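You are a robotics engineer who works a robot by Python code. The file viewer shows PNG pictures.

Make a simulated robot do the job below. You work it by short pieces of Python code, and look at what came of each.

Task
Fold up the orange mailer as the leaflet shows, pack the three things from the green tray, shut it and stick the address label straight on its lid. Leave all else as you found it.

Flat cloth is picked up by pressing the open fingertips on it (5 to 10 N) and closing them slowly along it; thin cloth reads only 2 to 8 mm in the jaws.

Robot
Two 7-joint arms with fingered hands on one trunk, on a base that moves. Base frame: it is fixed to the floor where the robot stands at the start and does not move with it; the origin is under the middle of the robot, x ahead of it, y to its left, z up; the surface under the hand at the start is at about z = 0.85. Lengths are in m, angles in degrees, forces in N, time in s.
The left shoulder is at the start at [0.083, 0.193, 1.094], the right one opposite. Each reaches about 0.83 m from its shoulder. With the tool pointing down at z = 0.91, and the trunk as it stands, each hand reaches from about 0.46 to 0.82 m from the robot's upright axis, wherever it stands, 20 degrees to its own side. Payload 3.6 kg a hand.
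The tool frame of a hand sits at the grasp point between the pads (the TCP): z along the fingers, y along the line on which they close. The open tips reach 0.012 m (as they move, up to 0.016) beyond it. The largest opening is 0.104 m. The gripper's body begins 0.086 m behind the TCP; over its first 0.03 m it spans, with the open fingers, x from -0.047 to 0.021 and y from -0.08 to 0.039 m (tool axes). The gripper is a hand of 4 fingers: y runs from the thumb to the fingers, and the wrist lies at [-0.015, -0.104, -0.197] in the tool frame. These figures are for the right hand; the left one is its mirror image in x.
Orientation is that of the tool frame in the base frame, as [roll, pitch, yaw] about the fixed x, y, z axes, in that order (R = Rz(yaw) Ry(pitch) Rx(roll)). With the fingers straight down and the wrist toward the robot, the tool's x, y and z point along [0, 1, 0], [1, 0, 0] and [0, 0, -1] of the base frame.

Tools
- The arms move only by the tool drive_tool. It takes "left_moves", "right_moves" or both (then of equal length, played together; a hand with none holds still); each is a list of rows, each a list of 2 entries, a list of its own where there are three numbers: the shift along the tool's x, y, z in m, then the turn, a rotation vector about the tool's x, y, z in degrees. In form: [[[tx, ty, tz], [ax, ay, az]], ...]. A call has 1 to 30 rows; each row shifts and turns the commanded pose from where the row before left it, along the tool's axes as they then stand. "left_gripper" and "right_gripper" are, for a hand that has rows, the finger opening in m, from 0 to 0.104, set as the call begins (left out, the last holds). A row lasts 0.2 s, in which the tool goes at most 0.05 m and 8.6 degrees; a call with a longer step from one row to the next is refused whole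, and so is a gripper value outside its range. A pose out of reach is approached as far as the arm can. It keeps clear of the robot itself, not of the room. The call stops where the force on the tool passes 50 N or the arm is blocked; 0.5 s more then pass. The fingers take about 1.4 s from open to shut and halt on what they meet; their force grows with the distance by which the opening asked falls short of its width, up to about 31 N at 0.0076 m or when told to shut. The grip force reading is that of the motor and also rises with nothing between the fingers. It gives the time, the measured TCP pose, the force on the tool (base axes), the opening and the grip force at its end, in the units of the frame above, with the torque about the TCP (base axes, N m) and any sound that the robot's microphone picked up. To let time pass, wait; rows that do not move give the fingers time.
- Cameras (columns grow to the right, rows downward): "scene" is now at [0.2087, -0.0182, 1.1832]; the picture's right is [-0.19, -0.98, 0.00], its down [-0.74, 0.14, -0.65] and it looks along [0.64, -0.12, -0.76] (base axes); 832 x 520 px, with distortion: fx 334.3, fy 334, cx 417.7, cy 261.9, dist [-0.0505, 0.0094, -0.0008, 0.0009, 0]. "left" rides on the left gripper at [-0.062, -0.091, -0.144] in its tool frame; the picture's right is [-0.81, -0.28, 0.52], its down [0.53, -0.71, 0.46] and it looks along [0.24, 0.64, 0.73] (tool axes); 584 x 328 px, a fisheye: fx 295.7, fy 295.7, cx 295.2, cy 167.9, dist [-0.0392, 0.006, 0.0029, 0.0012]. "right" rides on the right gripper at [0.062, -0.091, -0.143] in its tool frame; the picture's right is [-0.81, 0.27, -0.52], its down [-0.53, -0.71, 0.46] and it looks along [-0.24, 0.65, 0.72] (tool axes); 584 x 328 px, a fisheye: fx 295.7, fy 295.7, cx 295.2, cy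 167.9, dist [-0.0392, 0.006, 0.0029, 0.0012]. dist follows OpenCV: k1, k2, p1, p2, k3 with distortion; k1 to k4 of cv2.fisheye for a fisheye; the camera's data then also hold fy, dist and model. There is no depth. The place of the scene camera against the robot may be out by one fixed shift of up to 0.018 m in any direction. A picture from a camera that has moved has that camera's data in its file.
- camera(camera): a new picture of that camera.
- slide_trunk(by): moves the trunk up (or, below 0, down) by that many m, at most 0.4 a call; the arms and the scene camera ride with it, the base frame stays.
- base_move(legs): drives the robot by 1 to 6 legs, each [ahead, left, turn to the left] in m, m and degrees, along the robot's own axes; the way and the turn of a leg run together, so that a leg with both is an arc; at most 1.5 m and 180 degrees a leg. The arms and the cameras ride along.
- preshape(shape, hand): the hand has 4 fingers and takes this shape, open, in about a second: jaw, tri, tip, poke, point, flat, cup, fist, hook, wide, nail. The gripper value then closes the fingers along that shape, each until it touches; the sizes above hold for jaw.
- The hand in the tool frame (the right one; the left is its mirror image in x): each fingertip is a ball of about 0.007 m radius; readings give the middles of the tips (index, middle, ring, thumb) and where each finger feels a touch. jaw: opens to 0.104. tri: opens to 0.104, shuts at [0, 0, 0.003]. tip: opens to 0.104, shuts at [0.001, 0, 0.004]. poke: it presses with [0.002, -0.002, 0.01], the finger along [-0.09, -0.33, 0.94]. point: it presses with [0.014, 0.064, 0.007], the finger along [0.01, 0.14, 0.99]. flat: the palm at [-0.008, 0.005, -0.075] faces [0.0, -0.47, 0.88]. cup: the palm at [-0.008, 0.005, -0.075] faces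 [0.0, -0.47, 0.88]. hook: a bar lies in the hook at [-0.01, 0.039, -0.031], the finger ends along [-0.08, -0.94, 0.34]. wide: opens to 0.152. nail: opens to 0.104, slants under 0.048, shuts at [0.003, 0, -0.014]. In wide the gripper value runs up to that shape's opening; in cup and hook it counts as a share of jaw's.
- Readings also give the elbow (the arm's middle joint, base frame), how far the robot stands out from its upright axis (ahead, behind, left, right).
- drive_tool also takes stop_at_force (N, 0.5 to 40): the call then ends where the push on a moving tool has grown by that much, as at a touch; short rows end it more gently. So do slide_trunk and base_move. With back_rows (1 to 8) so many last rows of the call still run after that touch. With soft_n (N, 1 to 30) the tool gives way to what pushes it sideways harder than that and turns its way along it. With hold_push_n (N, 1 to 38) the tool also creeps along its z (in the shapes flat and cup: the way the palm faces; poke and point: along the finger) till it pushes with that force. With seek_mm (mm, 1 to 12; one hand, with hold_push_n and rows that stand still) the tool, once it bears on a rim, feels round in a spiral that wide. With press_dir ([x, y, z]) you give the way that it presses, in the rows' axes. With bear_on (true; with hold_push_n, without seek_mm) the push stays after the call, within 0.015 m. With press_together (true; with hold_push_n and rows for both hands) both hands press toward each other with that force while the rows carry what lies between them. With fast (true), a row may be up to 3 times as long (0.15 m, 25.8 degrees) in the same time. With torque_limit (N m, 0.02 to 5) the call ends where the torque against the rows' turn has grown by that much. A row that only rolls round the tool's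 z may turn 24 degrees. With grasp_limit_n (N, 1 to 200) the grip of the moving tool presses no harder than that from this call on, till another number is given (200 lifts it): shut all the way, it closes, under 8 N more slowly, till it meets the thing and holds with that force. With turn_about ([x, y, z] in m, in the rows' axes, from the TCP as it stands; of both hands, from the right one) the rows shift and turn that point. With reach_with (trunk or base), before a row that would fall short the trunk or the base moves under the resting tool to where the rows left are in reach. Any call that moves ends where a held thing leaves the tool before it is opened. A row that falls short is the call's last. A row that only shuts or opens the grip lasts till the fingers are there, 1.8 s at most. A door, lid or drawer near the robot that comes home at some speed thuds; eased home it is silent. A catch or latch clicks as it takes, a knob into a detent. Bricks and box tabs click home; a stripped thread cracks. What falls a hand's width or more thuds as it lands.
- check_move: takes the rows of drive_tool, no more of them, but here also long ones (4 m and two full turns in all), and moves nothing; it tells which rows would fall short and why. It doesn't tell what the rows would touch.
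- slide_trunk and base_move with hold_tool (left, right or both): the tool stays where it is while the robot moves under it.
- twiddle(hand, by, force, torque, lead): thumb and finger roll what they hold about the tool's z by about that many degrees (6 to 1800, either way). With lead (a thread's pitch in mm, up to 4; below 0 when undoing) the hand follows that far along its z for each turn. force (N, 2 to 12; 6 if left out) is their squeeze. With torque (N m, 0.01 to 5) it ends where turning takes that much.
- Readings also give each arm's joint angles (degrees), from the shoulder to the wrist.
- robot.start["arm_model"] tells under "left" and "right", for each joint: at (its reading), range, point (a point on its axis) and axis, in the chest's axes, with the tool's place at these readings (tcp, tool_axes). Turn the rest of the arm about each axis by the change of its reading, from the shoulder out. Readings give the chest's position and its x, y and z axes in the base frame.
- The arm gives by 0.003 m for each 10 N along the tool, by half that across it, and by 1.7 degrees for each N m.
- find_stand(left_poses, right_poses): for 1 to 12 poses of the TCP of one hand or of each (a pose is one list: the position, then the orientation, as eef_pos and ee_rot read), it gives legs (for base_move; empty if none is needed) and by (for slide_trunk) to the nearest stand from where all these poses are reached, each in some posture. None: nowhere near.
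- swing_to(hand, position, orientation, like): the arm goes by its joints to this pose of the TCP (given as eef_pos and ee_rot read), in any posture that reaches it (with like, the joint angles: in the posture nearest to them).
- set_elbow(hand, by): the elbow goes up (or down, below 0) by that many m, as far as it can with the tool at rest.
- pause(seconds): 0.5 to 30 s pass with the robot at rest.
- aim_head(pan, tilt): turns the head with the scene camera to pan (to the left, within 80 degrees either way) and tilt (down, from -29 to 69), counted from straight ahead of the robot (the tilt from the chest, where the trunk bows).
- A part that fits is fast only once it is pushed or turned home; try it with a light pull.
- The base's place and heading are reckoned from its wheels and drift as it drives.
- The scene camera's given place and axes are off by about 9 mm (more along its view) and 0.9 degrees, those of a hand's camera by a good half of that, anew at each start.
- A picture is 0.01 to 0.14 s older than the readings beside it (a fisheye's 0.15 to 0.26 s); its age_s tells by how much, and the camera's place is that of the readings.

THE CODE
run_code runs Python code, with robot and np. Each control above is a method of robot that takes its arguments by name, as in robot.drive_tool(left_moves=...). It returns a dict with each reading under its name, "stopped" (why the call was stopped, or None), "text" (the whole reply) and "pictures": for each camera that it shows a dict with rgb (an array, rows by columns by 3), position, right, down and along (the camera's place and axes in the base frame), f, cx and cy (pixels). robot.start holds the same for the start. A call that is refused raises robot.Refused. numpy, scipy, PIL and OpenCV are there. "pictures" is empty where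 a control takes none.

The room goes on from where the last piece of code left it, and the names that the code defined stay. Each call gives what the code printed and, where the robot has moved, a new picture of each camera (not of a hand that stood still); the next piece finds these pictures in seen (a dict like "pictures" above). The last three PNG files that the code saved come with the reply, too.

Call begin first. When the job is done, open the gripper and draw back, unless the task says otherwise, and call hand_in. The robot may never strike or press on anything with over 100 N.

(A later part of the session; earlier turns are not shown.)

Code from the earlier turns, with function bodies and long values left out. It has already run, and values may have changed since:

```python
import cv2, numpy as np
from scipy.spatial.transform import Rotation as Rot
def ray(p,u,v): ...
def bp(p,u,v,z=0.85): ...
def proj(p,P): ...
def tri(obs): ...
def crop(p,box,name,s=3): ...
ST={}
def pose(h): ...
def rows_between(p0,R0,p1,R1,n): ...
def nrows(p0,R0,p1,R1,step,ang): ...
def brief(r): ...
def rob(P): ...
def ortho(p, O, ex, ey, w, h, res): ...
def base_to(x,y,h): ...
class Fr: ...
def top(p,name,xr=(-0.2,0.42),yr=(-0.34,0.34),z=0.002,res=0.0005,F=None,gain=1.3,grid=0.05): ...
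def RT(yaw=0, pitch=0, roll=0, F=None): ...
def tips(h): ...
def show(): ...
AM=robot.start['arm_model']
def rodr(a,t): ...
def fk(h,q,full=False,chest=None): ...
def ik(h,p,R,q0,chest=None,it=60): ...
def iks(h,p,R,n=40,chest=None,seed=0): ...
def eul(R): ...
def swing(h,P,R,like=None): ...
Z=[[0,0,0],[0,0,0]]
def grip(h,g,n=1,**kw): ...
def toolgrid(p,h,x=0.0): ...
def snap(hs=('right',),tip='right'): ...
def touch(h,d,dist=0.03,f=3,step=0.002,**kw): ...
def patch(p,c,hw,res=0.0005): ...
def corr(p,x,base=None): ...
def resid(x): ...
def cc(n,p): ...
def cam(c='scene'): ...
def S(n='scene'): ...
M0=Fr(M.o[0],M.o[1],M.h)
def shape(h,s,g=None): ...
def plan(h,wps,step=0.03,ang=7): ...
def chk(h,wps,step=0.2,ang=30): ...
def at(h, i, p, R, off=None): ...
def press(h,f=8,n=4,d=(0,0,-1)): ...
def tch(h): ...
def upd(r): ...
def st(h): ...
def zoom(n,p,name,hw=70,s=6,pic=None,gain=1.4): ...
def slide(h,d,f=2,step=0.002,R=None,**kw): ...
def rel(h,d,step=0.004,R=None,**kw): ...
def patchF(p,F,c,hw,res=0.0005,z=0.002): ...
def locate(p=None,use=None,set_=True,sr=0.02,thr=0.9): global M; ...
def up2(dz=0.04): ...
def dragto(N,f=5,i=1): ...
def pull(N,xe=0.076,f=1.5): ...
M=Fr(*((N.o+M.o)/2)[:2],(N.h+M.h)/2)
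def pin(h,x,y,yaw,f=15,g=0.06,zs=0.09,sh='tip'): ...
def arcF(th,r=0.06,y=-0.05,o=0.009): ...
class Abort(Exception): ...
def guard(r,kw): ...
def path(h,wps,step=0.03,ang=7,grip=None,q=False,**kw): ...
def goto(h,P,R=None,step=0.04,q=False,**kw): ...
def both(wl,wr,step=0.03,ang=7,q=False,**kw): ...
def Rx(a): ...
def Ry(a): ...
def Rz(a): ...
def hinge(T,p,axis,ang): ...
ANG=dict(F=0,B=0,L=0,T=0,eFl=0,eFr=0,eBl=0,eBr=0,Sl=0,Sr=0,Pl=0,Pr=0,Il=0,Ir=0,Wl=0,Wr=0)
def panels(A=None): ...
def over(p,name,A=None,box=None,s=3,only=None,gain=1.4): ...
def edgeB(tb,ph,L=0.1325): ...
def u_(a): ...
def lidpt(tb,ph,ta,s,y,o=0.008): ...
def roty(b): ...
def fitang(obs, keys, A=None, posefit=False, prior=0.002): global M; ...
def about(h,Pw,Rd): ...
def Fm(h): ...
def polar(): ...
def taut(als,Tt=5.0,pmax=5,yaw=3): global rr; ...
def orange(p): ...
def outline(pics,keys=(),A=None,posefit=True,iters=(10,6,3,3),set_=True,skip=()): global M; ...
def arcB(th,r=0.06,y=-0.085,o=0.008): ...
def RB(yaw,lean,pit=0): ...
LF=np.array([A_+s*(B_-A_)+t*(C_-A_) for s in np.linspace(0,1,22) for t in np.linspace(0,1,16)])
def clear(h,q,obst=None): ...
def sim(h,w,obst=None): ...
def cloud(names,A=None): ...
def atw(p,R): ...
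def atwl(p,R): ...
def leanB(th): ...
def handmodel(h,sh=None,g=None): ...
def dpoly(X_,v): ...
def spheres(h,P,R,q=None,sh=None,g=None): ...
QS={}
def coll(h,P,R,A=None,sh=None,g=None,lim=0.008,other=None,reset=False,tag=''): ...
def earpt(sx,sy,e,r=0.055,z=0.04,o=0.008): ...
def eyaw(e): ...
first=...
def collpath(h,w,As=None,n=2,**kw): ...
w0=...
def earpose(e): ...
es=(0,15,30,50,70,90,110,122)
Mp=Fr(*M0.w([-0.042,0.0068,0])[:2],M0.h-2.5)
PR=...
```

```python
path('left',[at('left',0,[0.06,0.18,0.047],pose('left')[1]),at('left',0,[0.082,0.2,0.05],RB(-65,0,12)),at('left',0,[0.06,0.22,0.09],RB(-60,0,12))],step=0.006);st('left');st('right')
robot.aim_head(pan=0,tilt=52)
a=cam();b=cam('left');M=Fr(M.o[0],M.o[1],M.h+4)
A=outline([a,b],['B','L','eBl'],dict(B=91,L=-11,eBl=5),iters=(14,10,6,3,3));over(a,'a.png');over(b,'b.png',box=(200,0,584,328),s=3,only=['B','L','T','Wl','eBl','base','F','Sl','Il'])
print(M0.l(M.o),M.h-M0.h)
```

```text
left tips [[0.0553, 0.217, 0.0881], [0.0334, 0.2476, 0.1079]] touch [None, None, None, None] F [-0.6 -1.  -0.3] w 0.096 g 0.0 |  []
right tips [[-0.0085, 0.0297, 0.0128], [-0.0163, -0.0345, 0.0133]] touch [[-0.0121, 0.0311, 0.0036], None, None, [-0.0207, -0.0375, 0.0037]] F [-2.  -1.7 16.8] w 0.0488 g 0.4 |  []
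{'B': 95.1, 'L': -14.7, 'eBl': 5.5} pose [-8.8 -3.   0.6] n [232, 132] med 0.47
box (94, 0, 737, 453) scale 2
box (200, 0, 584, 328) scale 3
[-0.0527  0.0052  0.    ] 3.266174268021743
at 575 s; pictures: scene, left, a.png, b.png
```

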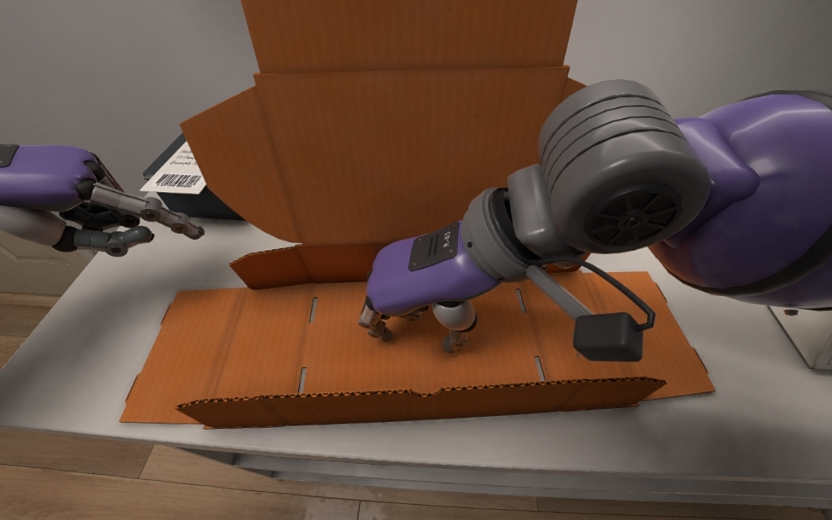

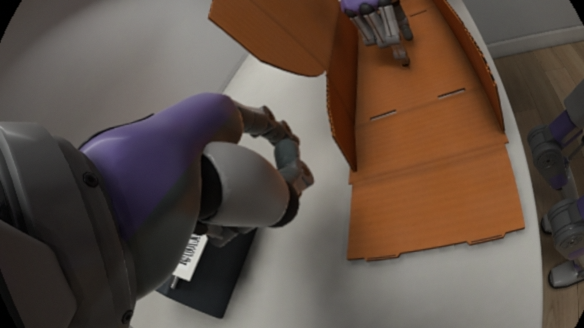

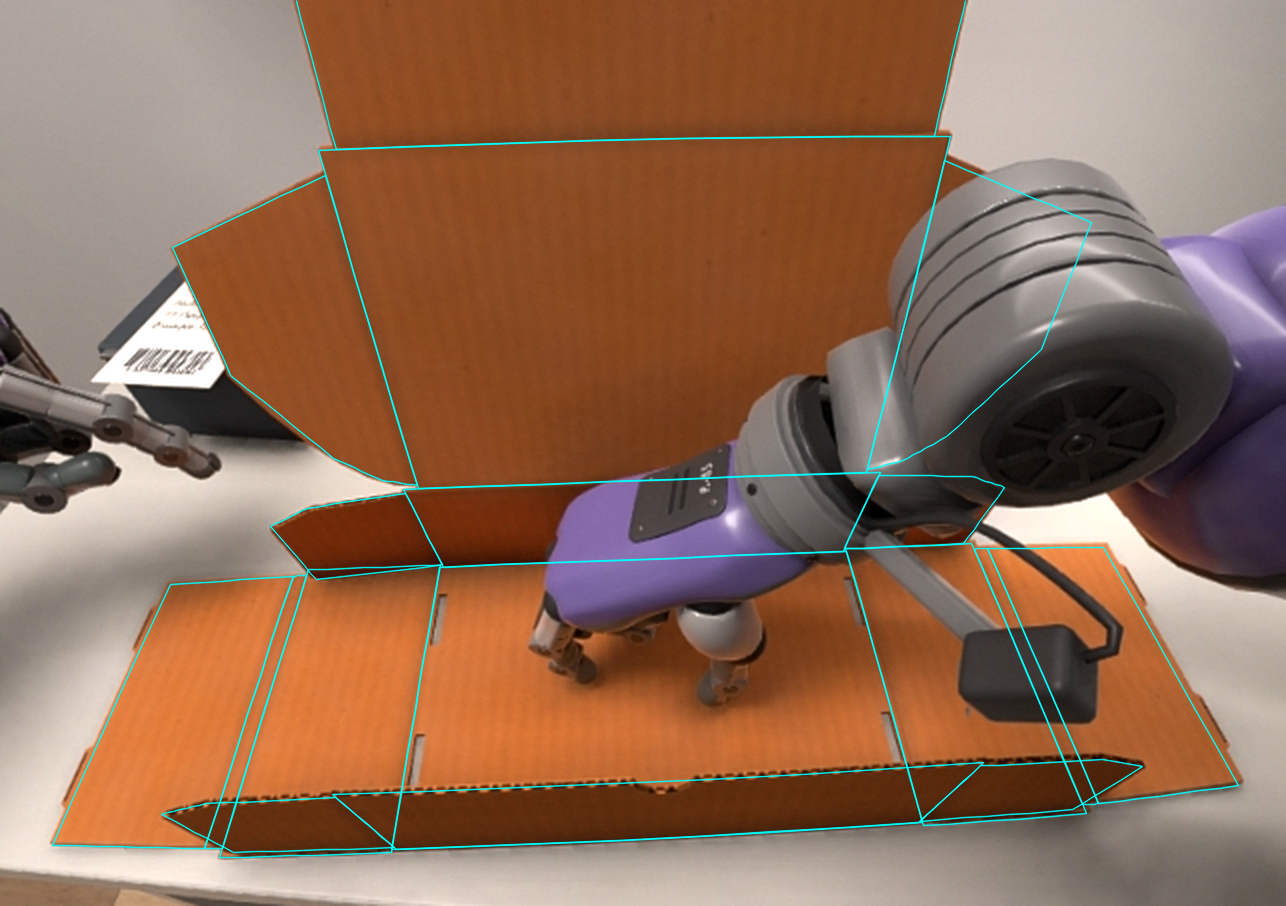

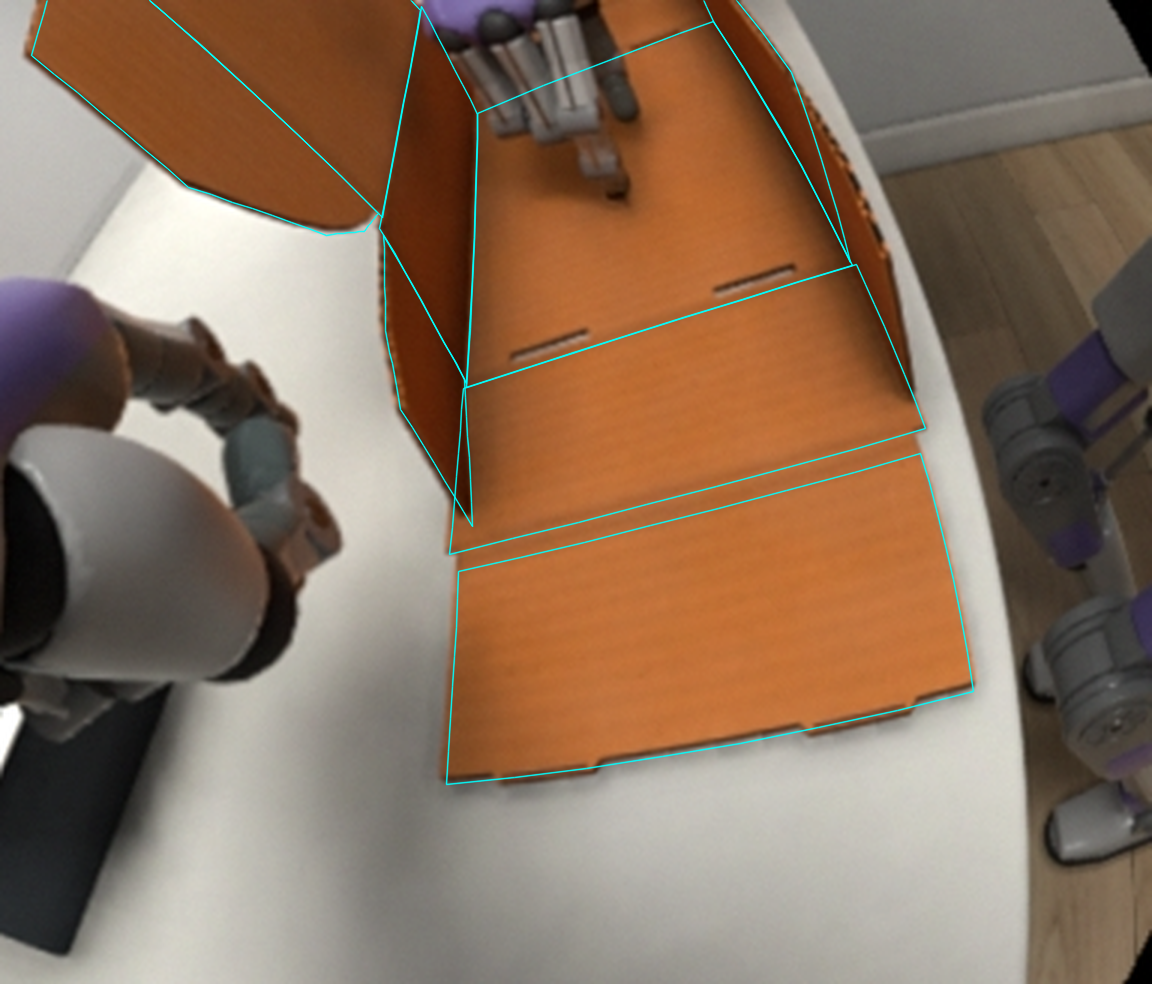

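```python
ANG.update(B=93.5,L=-13)
def earpose(e,o=0.008): return at('left',0,earpt(1,1,e,r=0.06,z=0.0135,o=o),RB(-np.interp(e,[0,70,122],[80,80,80]),np.interp(e,[0,30,70,122],[15,12,2,-10]),np.interp(e,[0,90],[4,8])))
P,R=earpose(0,o=0.014)
w0=[(P+M.v([-0.01,0.04,0.07]),R),(P+M.v([0,0.012,0.03]),R),(P,R)]
collpath('left',w0)
for e in (5,15,30,50,70,90,110,122): coll('left',*earpose(e),dict(eBl=e),tag=e)
```

```text
0:0.5 ikerr 0.000 lim j4 37 | 
0:1.0 ikerr 0.000 lim j6 19 | 
1:0.5 ikerr 0.000 lim j6 22 | 
1:1.0 ikerr 0.000 lim j6 24 | 
2:0.5 ikerr 0.000 lim j6 26 | 
2:1.0 ikerr 0.000 lim j6 28 | table:index2 7
5 ikerr 0.000 lim j6 30 | eBl:index 6,index2 1 ; Sl:index2 5 ; table:index2 7
15 ikerr 0.000 lim j6 32 | eBl:index 6,index2 1 ; Sl:index2 5 ; table:index2 7
30 ikerr 0.000 lim j4 35 | eBl:index 6,index2 1 ; Sl:index2 5 ; table:index2 7
50 ikerr 0.000 lim j4 27 | eBl:index 6,index2 1 ; Sl:index2 5 ; table:index2 7
70 ikerr 0.000 lim j4 20 | eBl:index 5,index2 1 ; Sl:index2 5 ; table:index2 7
90 ikerr 0.000 lim j4 14 | base:index2 6 ; eBl:index 5,index2 0 ; Sl:index2 5 ; table:index2 7
110 ikerr 0.000 lim j4 10 | base:index2 5 ; eBl:index 5,index2 0 ; table:index2 7
122 ikerr 0.000 lim j4 8 | base:index2 5 ; eBl:index 5,index2 -0 ; table:index2 7
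at 575 s; pictures: none, as the robot has not moved
```

```python
press('right',24)
path('left',w0[:2],step=0.015);path('left',w0[2:],step=0.005,stop_at_force=3);st('left')
if ST['stopped']: raise Abort('touch')
def sweep(h,fn,groups,lim=4.5,step=0.005):
    for ee in groups:
        w=[fn(e) for e in ee]
        rows=plan(h,w,step,5)+[Z]*3
        for i in range(0,len(rows),30):
            r=upd(robot.drive_tool(**{h+'_moves':rows[i:i+30]}));guard(r,{})
        print(ee[-1],end=' ');st(h)
        if np.linalg.norm(Fm(h))>lim: print('too much force');return False
    return True
ok=sweep('left',earpose,[(5,12),(20,),(28,),(36,),(45,),(60,),(75,),(90,)])
over(cam(),'a.png',dict(eBl=90),only=['B','eBl','Sl','base','Wl'])
```

```text
left tips [[0.0909, 0.1761, 0.0159], [0.0874, 0.2094, 0.0422]] touch [None, None, None, None] F [ 0.2  0.2 -0.2] w 0.096 g 0.0 |  []
12 left tips [[0.073, 0.1769, 0.0132], [0.0687, 0.2101, 0.0394]] touch [[0.0663, 0.1765, 0.0123], None, None, None] F [ 0.4  0.  -0.2] w 0.096 g 0.0 |  []
20 left tips [[0.0641, 0.1767, 0.0121], [0.0582, 0.2103, 0.0386]] touch [[0.0587, 0.1708, 0.009], None, None, None] F [ 1.3  0.2 -0. ] w 0.096 g 0.1 |  []
28 left tips [[0.0536, 0.1746, 0.0138], [0.0497, 0.2071, 0.0399]] touch [[0.0492, 0.1668, 0.0111], None, None, None] F [ 1.3 -0.2 -0.4] w 0.096 g 0.1 |  []
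36 left tips [[0.0473, 0.1706, 0.0136], [0.0425, 0.2036, 0.0389]] touch [[0.0434, 0.1641, 0.0087], None, None, None] F [1.7 1.  0.9] w 0.0 g 0.0 |  []
45 left tips [[0.0406, 0.1643, 0.0131], [0.0338, 0.1984, 0.0379]] touch [[0.0358, 0.1578, 0.0092], None, None, None] F [ 0.7  0.5 -0.2] w 0.0 g 0.1 |  []
60 left tips [[0.0282, 0.1545, 0.0142], [0.0204, 0.1886, 0.0376]] touch [[0.0234, 0.1473, 0.0085], None, None, None] F [ 0.7  0.7 -0.2] w 0.0961 g 0.1 |  []
75 left tips [[0.0199, 0.1409, 0.0132], [0.0102, 0.1753, 0.0355]] touch [[0.0155, 0.1353, 0.0076], None, None, None] F [0.1 0.4 0.5] w 0.0961 g 0.1 |  []
90 left tips [[0.0177, 0.124, 0.0127], [0.0065, 0.1594, 0.0347]] touch [[0.0142, 0.1177, 0.01], None, None, None] F [-0.   0.4  0. ] w 0.0961 g 0.0 |  []
box (157, 62, 578, 452) scale 2
at 592 s; pictures: scene, left, a.png
```

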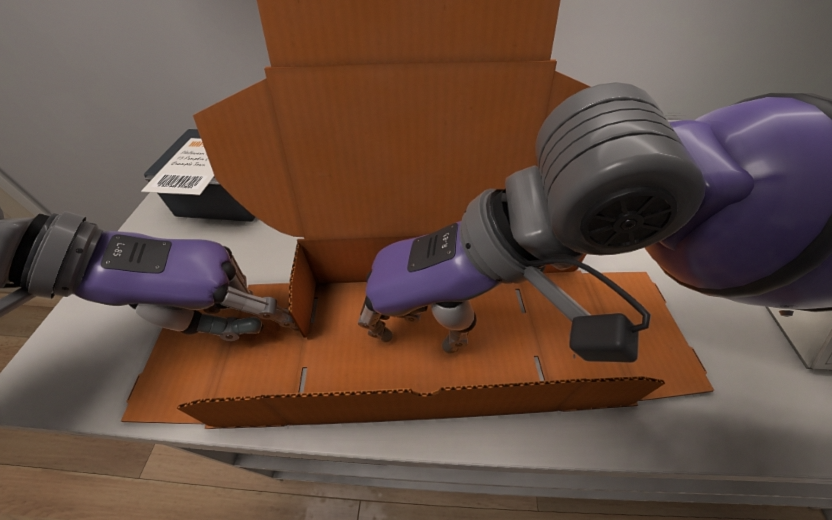

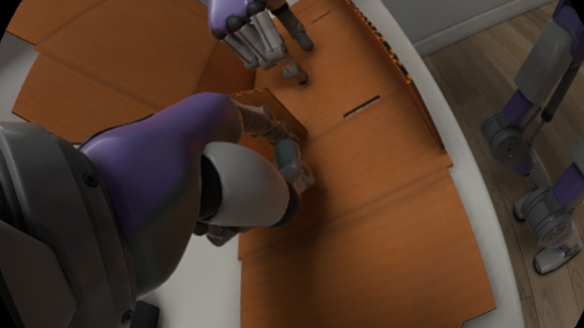

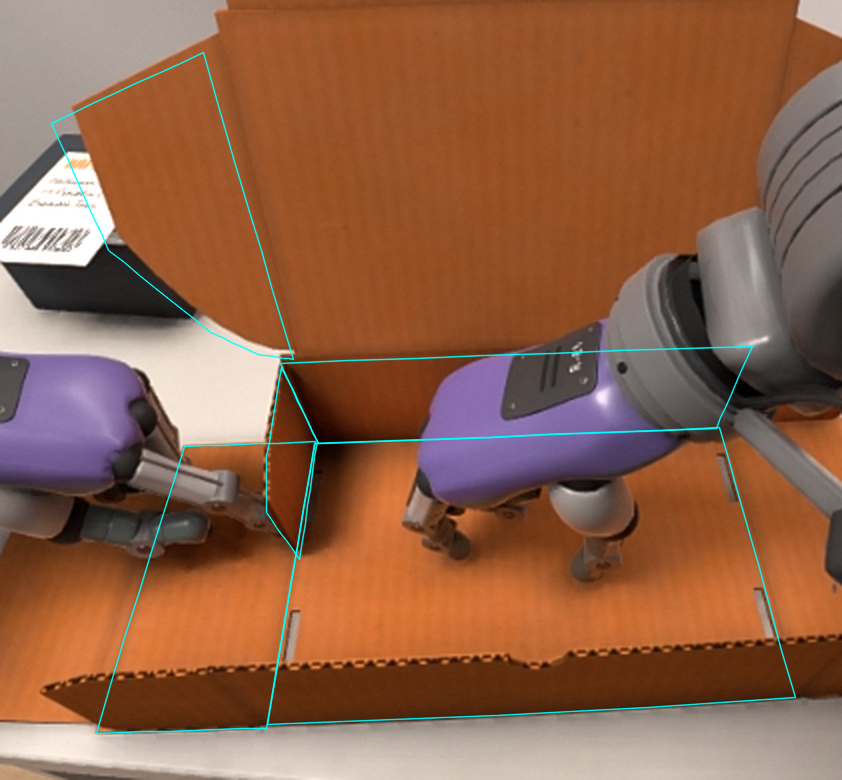

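```python
ANG.update(B=90.5,L=-13)
ok=sweep('left',earpose,[(100,110),(122,)])
a=cam();over(a,'a.png',dict(eBl=122),only=['B','eBl','Sl','base'])
path('left',[earpose(e) for e in (105,90,75,65)],step=0.008)
p,R=pose('left');path('left',[(p+M.v([-0.01,0.03,0.03]),R),(p+M.v([-0.02,0.05,0.09]),R)])
a=cam();over(a,'b.png',dict(eBl=87),only=['B','eBl','Sl','base'])
```

```text
110 left tips [[0.0181, 0.1033, 0.0145], [0.0048, 0.1383, 0.0358]] touch [[0.022, 0.0978, 0.0116], None, None, None] F [-0.2  0.4 -0.2] w 0.0961 g 0.1 |  []
122 left tips [[0.0201, 0.0926, 0.0129], [0.0063, 0.1274, 0.0324]] touch [[0.0257, 0.0865, 0.0092], None, None, None] F [-0.4  0.6 -0.1] w 0.0961 g 0.0 |  []
box (179, 206, 578, 452) scale 3
box (176, 204, 580, 452) scale 3
at 599 s; pictures: scene, left, a.png, b.png
```

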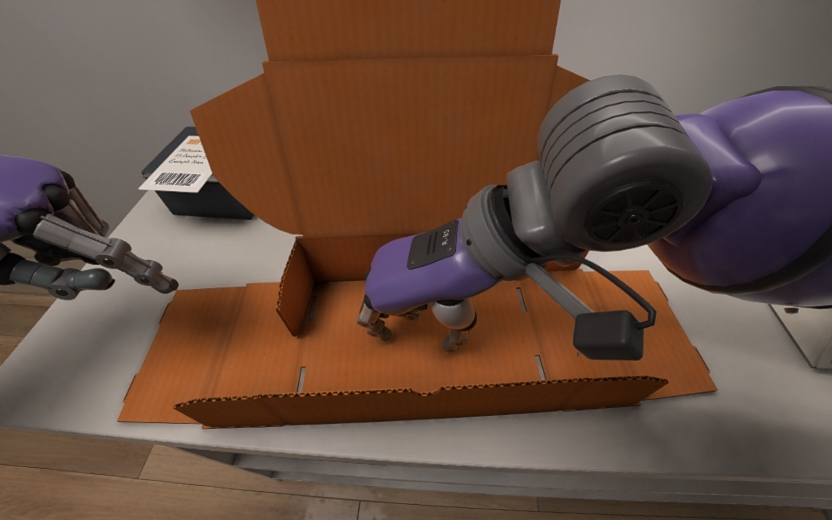

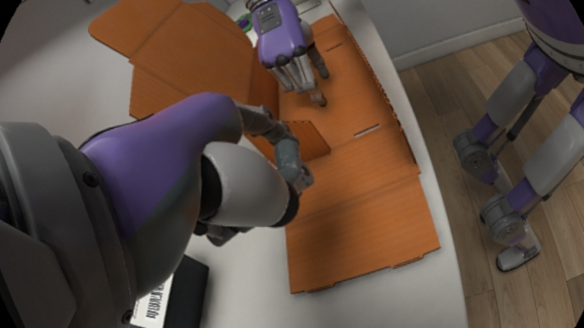

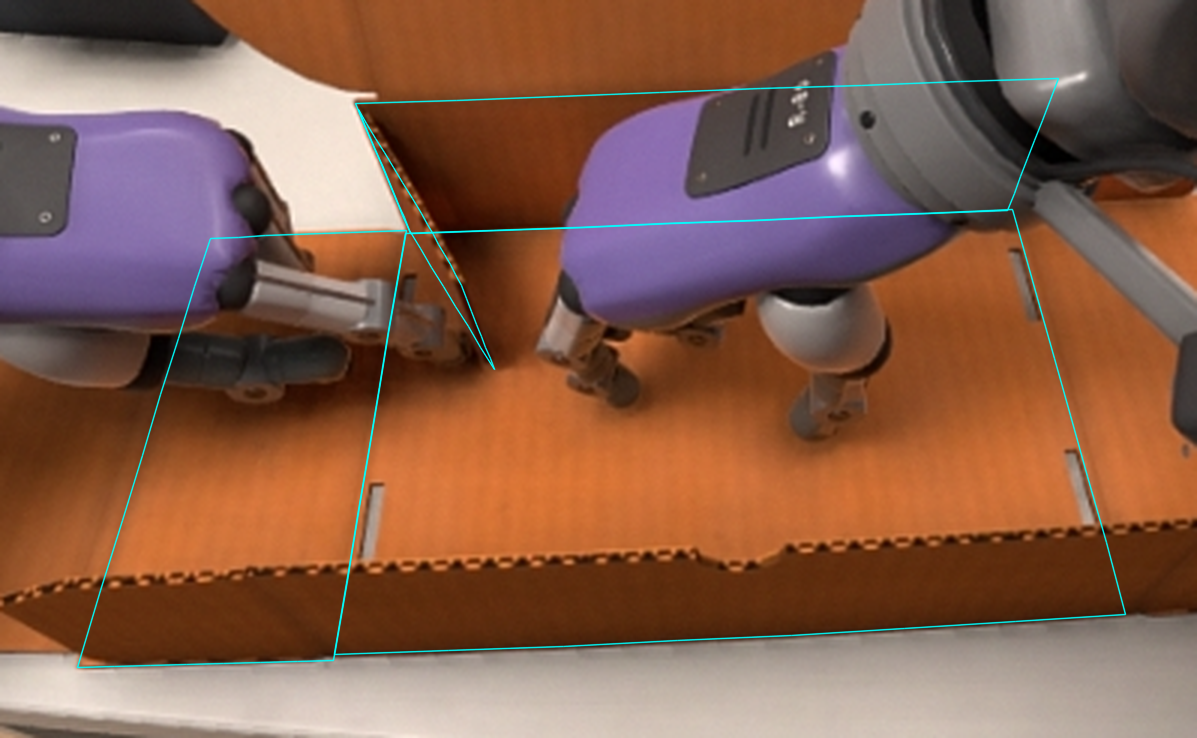

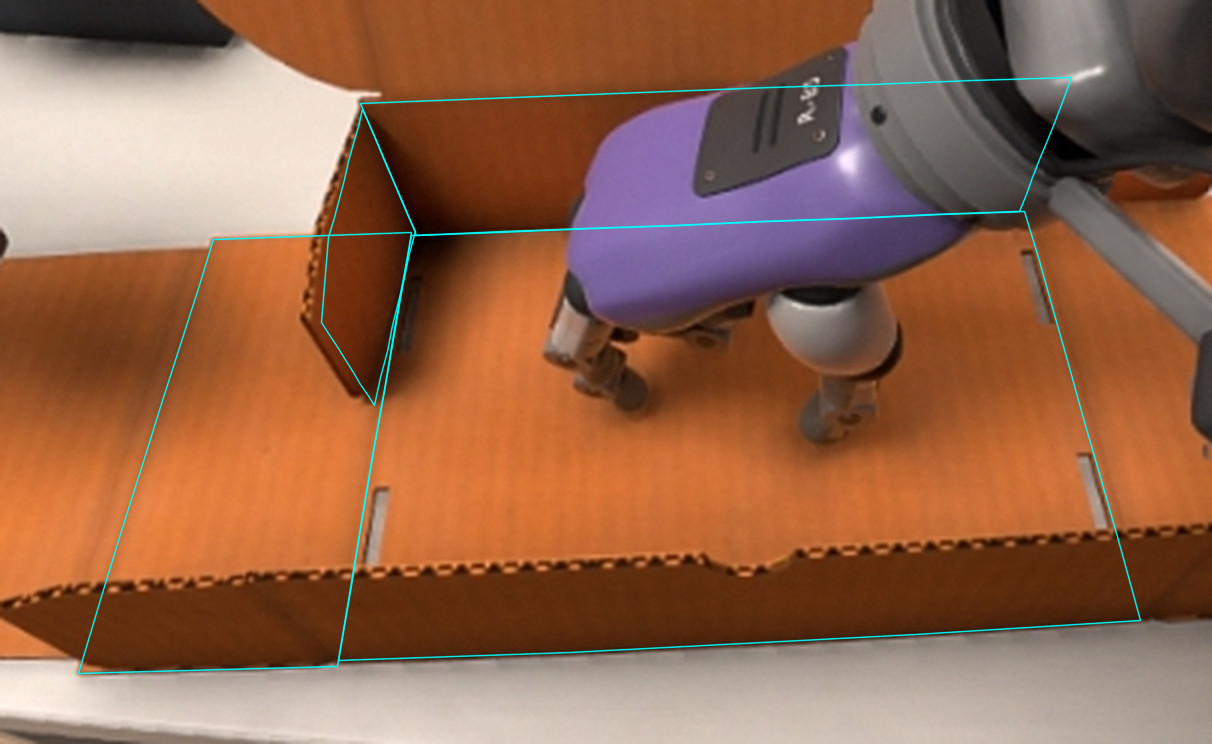

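```python
P,R=earpose(68);path('left',[(P+M.v([-0.005,0.02,0.03]),R),(P,R)],step=0.015)
ok=sweep('left',earpose,[(85,100,115),(125,132)],step=0.007)
path('left',[earpose(e) for e in (120,105,90,75)],step=0.008)
p,R=pose('left');path('left',[(p+M.v([-0.01,0.03,0.03]),R),(p+M.v([-0.02,0.06,0.09]),R)])
a=cam();over(a,'b.png',dict(eBl=90),only=['B','eBl','Sl','base'])
ANG['eBl']=91
def earF(e,o=0.008,h='left'):
    s=1 if h=='left' else -1
    return at(h,0,earpt(-1,s,e,r=0.06,z=0.0135,o=o),RB(-s*np.interp(e,[0,60,132],[80,85,85]),np.interp(e,[0,30,70,132],[-24,-18,-4,4]),np.interp(e,[0,90],[4,8])))
P,R=earF(0,o=0.016)
w0=[(P+M.v([0.0,0.05,0.11]),R),(P+M.v([-0.005,0.012,0.03]),R),(P,R)]
collpath('left',w0)
for e in (5,15,30,50,70,90,110,122,132): coll('left',*earF(e),dict(eFl=e),tag=e)
```

```text
115 left tips [[0.0194, 0.0993, 0.0119], [0.0068, 0.1353, 0.0319]] touch [[0.0253, 0.0924, 0.0071], None, None, None] F [-0.1  0.5 -0.4] w 0.0 g 0.1 |  []
132 left tips [[0.0269, 0.0842, 0.0137], [0.013, 0.1181, 0.0341]] touch [[0.0321, 0.078, 0.0092], None, None, None] F [-0.7  0.6  0. ] w 0.0958 g 0.0 |  []
box (177, 205, 579, 452) scale 3
0:0.5 ikerr 0.000 lim j4 7 | 
0:1.0 ikerr 0.009 lim j4 0 | 
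1:0.5 ikerr 0.039 lim j4 0 | 
1:1.0 ikerr 0.059 lim j4 0 | 
2:0.5 ikerr 0.059 lim j4 0 | 
2:1.0 ikerr 0.059 lim j4 0 | table:index2 7
5 ikerr 0.045 lim j4 0 | eFl:index 8,index2 1 ; Sl:index2 5 ; table:index2 7
15 ikerr 0.030 lim j4 0 | eFl:index 8,index2 1 ; Sl:index2 5 ; table:index2 7
30 ikerr 0.008 lim j4 0 | eFl:index 7,index2 0 ; Sl:index2 5 ; table:index2 7
50 ikerr 0.000 lim j4 5 | eFl:index 6,index2 0 ; Sl:index2 5 ; table:index2 7
70 ikerr 0.000 lim j4 10 | eFl:index 5,index2 -0 ; Sl:index2 5 ; table:index2 7
90 ikerr 0.000 lim j4 11 | base:index2 6 ; eFl:index 4,index2 -0 ; Sl:index2 5 ; table:index2 7
110 ikerr 0.000 lim j4 11 | base:index2 5 ; eFl:index 4,index2 -1 ; table:index2 7
122 ikerr 0.000 lim j4 10 | base:index2 5 ; eFl:index 4,index2 -1 ; table:index2 7
132 ikerr 0.000 lim j4 9 | base:index2 5 ; eFl:index 3,index2 -1 ; eBl:middle 3,ring 5 ; table:index2 7
at 609 s; pictures: scene, left, b.png
```

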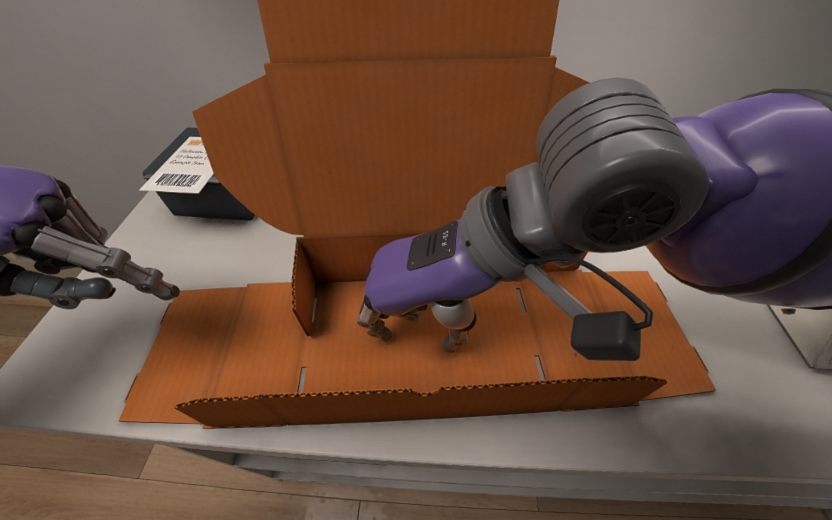

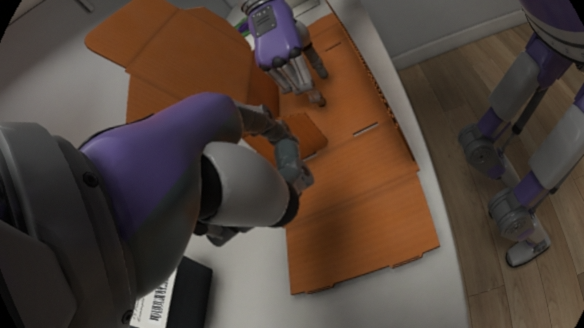

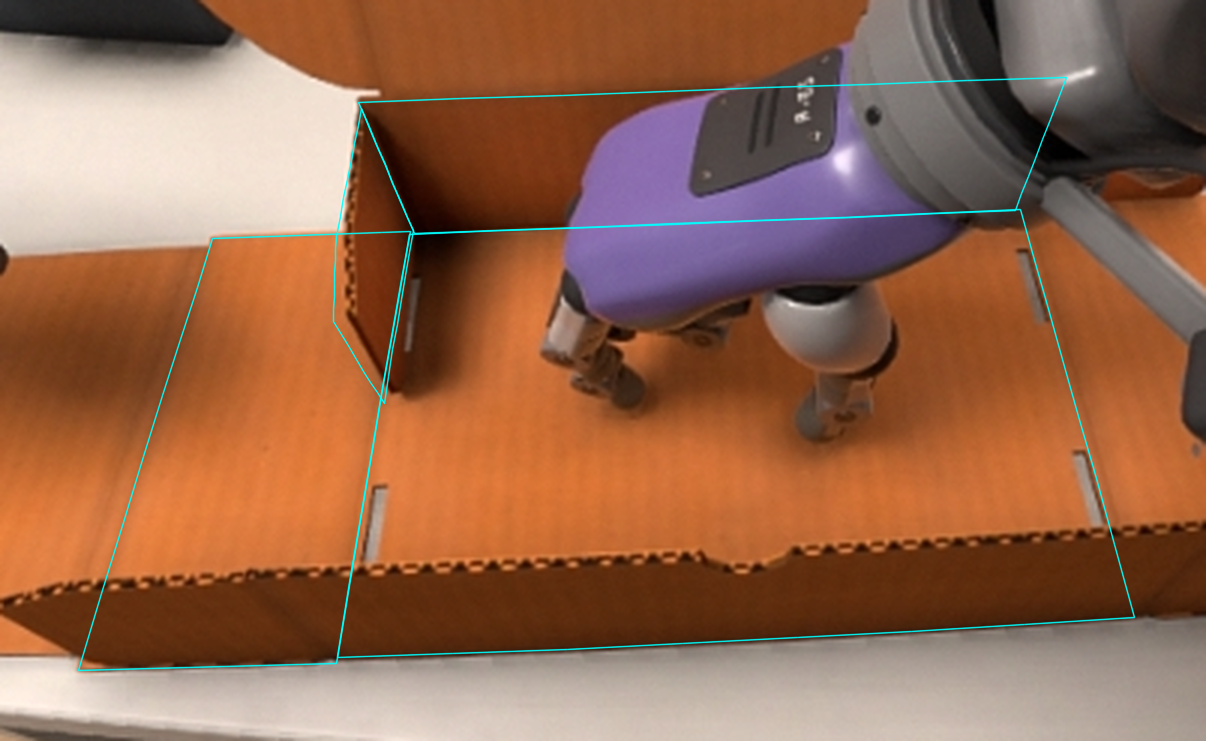

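```python
ANG['eBl']=92.5
rel('right',[0,0,0.025],0.01)
r=upd(robot.base_move(legs=[[-0.11,0,0]]));print(r['robot x, y, heading'],r['stopped'])
robot.aim_head(pan=0,tilt=42)
outline([cam(),cam('left')],['B','L'])
pin('right',-0.005,-0.01,85,f=22,zs=0.035,g=0.056)
P,R=earF(0,o=0.016)
w0=[(P+M.v([0.0,0.06,0.11]),R),(P+M.v([-0.005,0.012,0.03]),R),(P,R)]
collpath('left',w0)
for e in (5,30,70,110,130): coll('left',*earF(e),dict(eFl=e),tag=e)
```

```text
[0.0808, -0.4397, 17.5] None
{'B': 109.8, 'L': -28.6} pose [-1.9 -6.8 -2.8] n [98, 46] med 0.67
right tips [[0.0002, 0.0249, 0.01], [-0.0065, -0.0462, 0.0101]] touch [[-0.002, 0.0283, 0.0028], None, None, [-0.0103, -0.0496, 0.0024]] F [ 0.4 -0.9 16.7] w 0.0561 g 0.1 |  []
0:0.5 ikerr 0.000 lim j4 18 | 
0:1.0 ikerr 0.000 lim j4 17 | 
1:0.5 ikerr 0.000 lim j4 12 | 
1:1.0 ikerr 0.000 lim j4 9 | 
2:0.5 ikerr 0.000 lim j4 9 | 
2:1.0 ikerr 0.000 lim j4 9 | table:index2 7
5 ikerr 0.000 lim j4 12 | eFl:index 8,index2 1 ; Sl:index2 5 ; table:index2 7
30 ikerr 0.000 lim j4 21 | eFl:index 7,index2 0 ; Sl:index2 5 ; table:index2 7
70 ikerr 0.000 lim j4 37 | eFl:index 5,index2 -0 ; Sl:index2 5 ; table:index2 7
110 ikerr 0.000 lim j4 39 | base:index2 5 ; eFl:index 4,index2 -1 ; eBl:index -0,index2 1 ; table:index2 7
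130 ikerr 0.000 lim j4 38 | base:index2 5 ; eFl:index 3,index2 -1 ; eBl:middle 8 ; table:index2 7
at 623 s; pictures: scene, right, left
```

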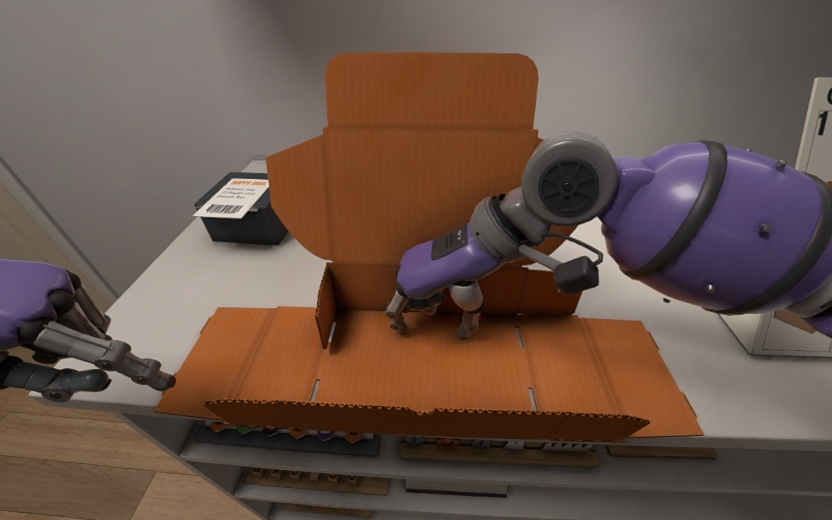

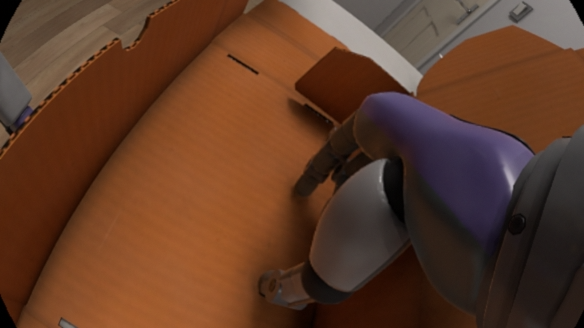

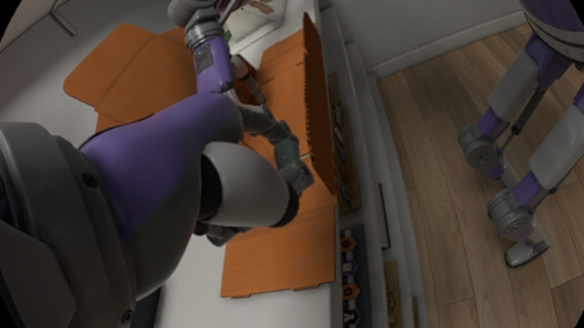

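```python
a=S();b=S('left')
ANG.update(B=90.5,L=-13)
p1=bp(a,155,411,0.852);p2=bp(a,702,436,0.852);p3=bp(a,217,307,0.852);p4=bp(a,642,321,0.852)
c=(p1+p2+p3+p4)/4; d=(p1+p3)-(p2+p4); M=Fr(c[0],c[1],np.degrees(np.arctan2(d[1],d[0]))-90)
outline([a,b],['B','L','F'],iters=(6,4,3,3));print(M0.l(M.o),M.h-M0.h);st('right')
over(a,'a.png');over(b,'b.png',box=(150,0,450,328),s=3,only=['B','eBl','base','F','eFl','Sl','Il'])
```

```text
{'B': 82.2, 'L': -12.8, 'F': 83.0} pose [0.7 0.6 0.1] n [179, 166] med 0.5
[-0.097  0.     0.   ] -1.9188172940832313
right tips [[0.042, 0.0246, 0.01], [0.0383, -0.0467, 0.0101]] touch [[0.0396, 0.0279, 0.0028], None, None, [0.0346, -0.0502, 0.0024]] F [ 0.5 -0.9 16.7] w 0.0561 g 0.1 |  []
box (128, 28, 726, 465) scale 2
box (150, 0, 450, 328) scale 3
at 623 s; pictures: a.png, b.png
```

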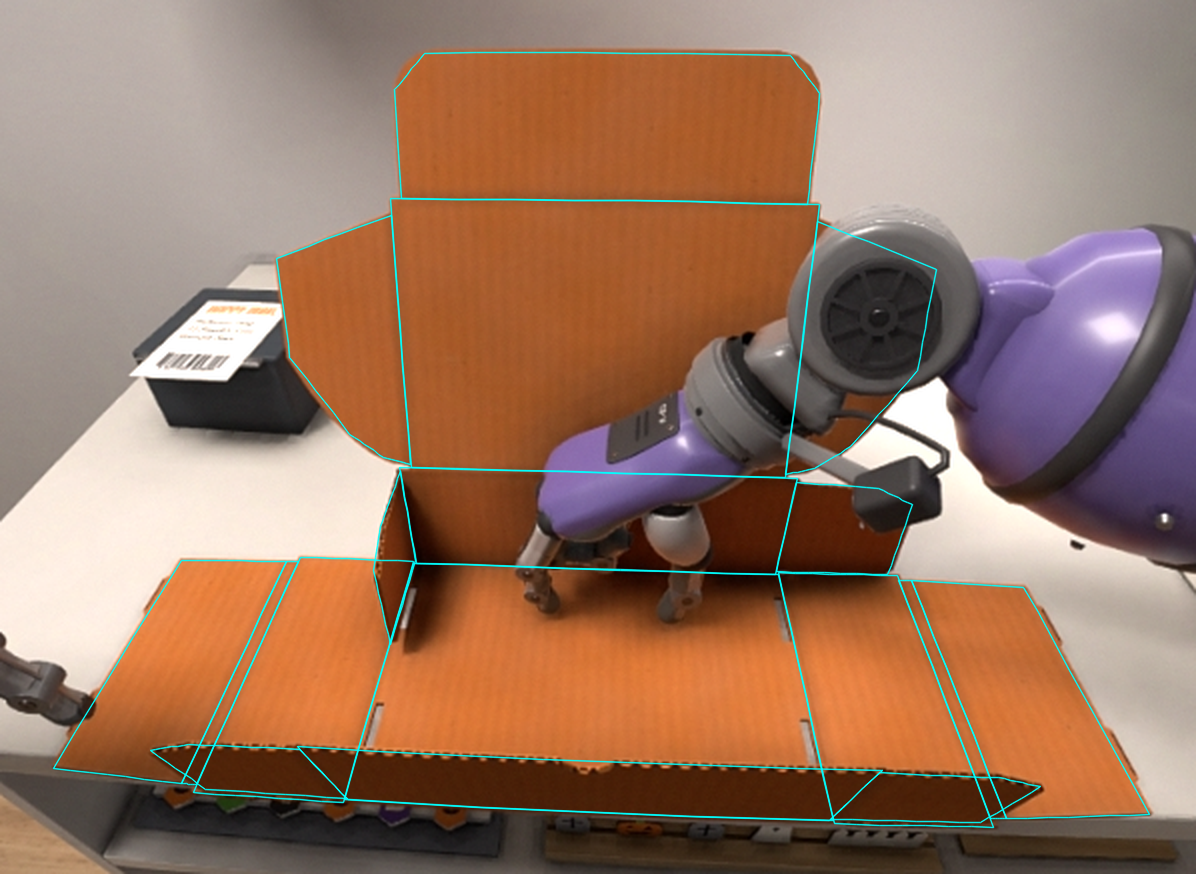

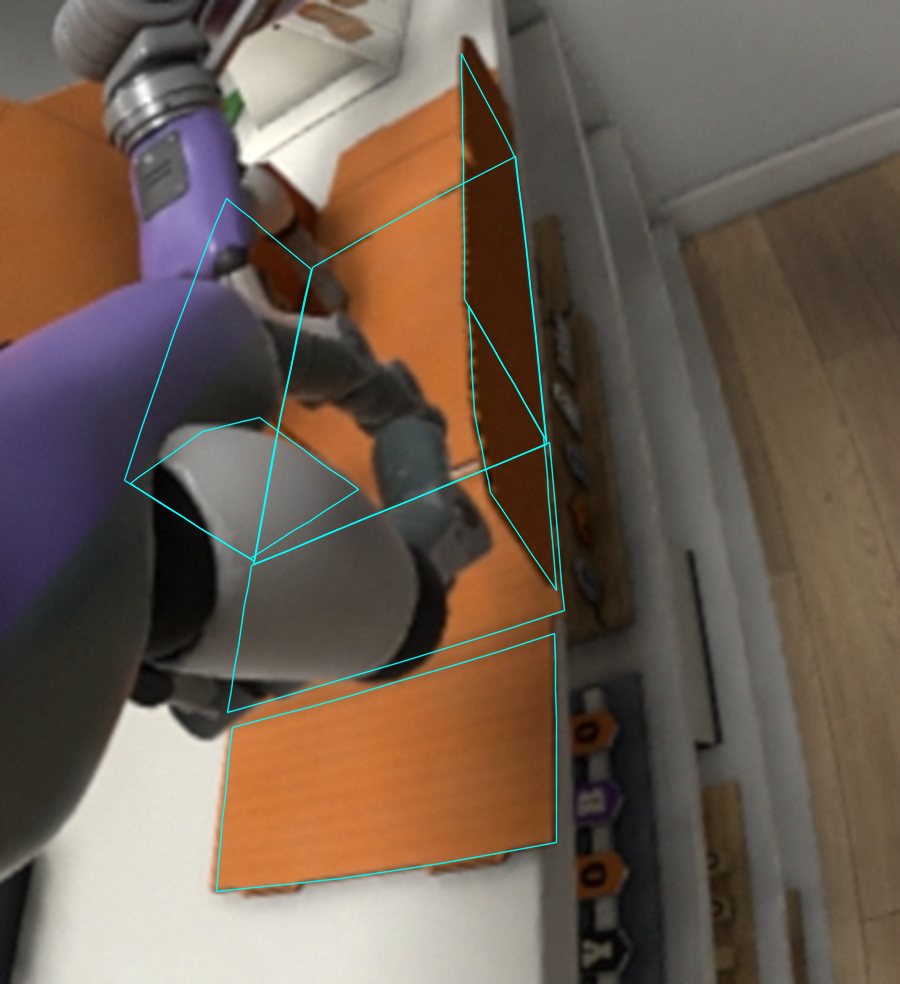

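```python
rel('right',[0,0,0.012],0.006);rel('right',[-0.04,0,0.0],0.01)
touch('right',[0,0,-1],0.018,3,0.001);press('right',22);st('right')
path('left',[(M.w([-0.08,0.27,0.12]),RT(-75,0))])
a=cam();b=cam('left')
outline([a,b],['B','L','F'],dict(B=88),iters=(8,4,3,3));print(M0.l(M.o),M.h-M0.h)
over(a,'a.png');over(b,'b.png',box=(150,0,500,328),s=3,only=['B','eBl','base','F','eFl','Sl','Il'])
```

```text
right tips [[0.0001, 0.0245, 0.0106], [-0.0023, -0.0459, 0.0115]] touch [[-0.0022, 0.0281, 0.0027], None, None, [-0.006, -0.05, 0.0028]] F [-0.7 -0.5 17.5] w 0.0568 g 0.1 |  []
{'B': 81.5, 'L': -10.8, 'F': 83.0} pose [ 0.7 -0.7  0.2] n [165, 137] med 0.55
[-0.0963 -0.0007  0.    ] -1.7421792371883011
box (129, 27, 727, 464) scale 2
box (150, 0, 500, 328) scale 3
at 629 s; pictures: scene, right, left, a.png, b.png
```

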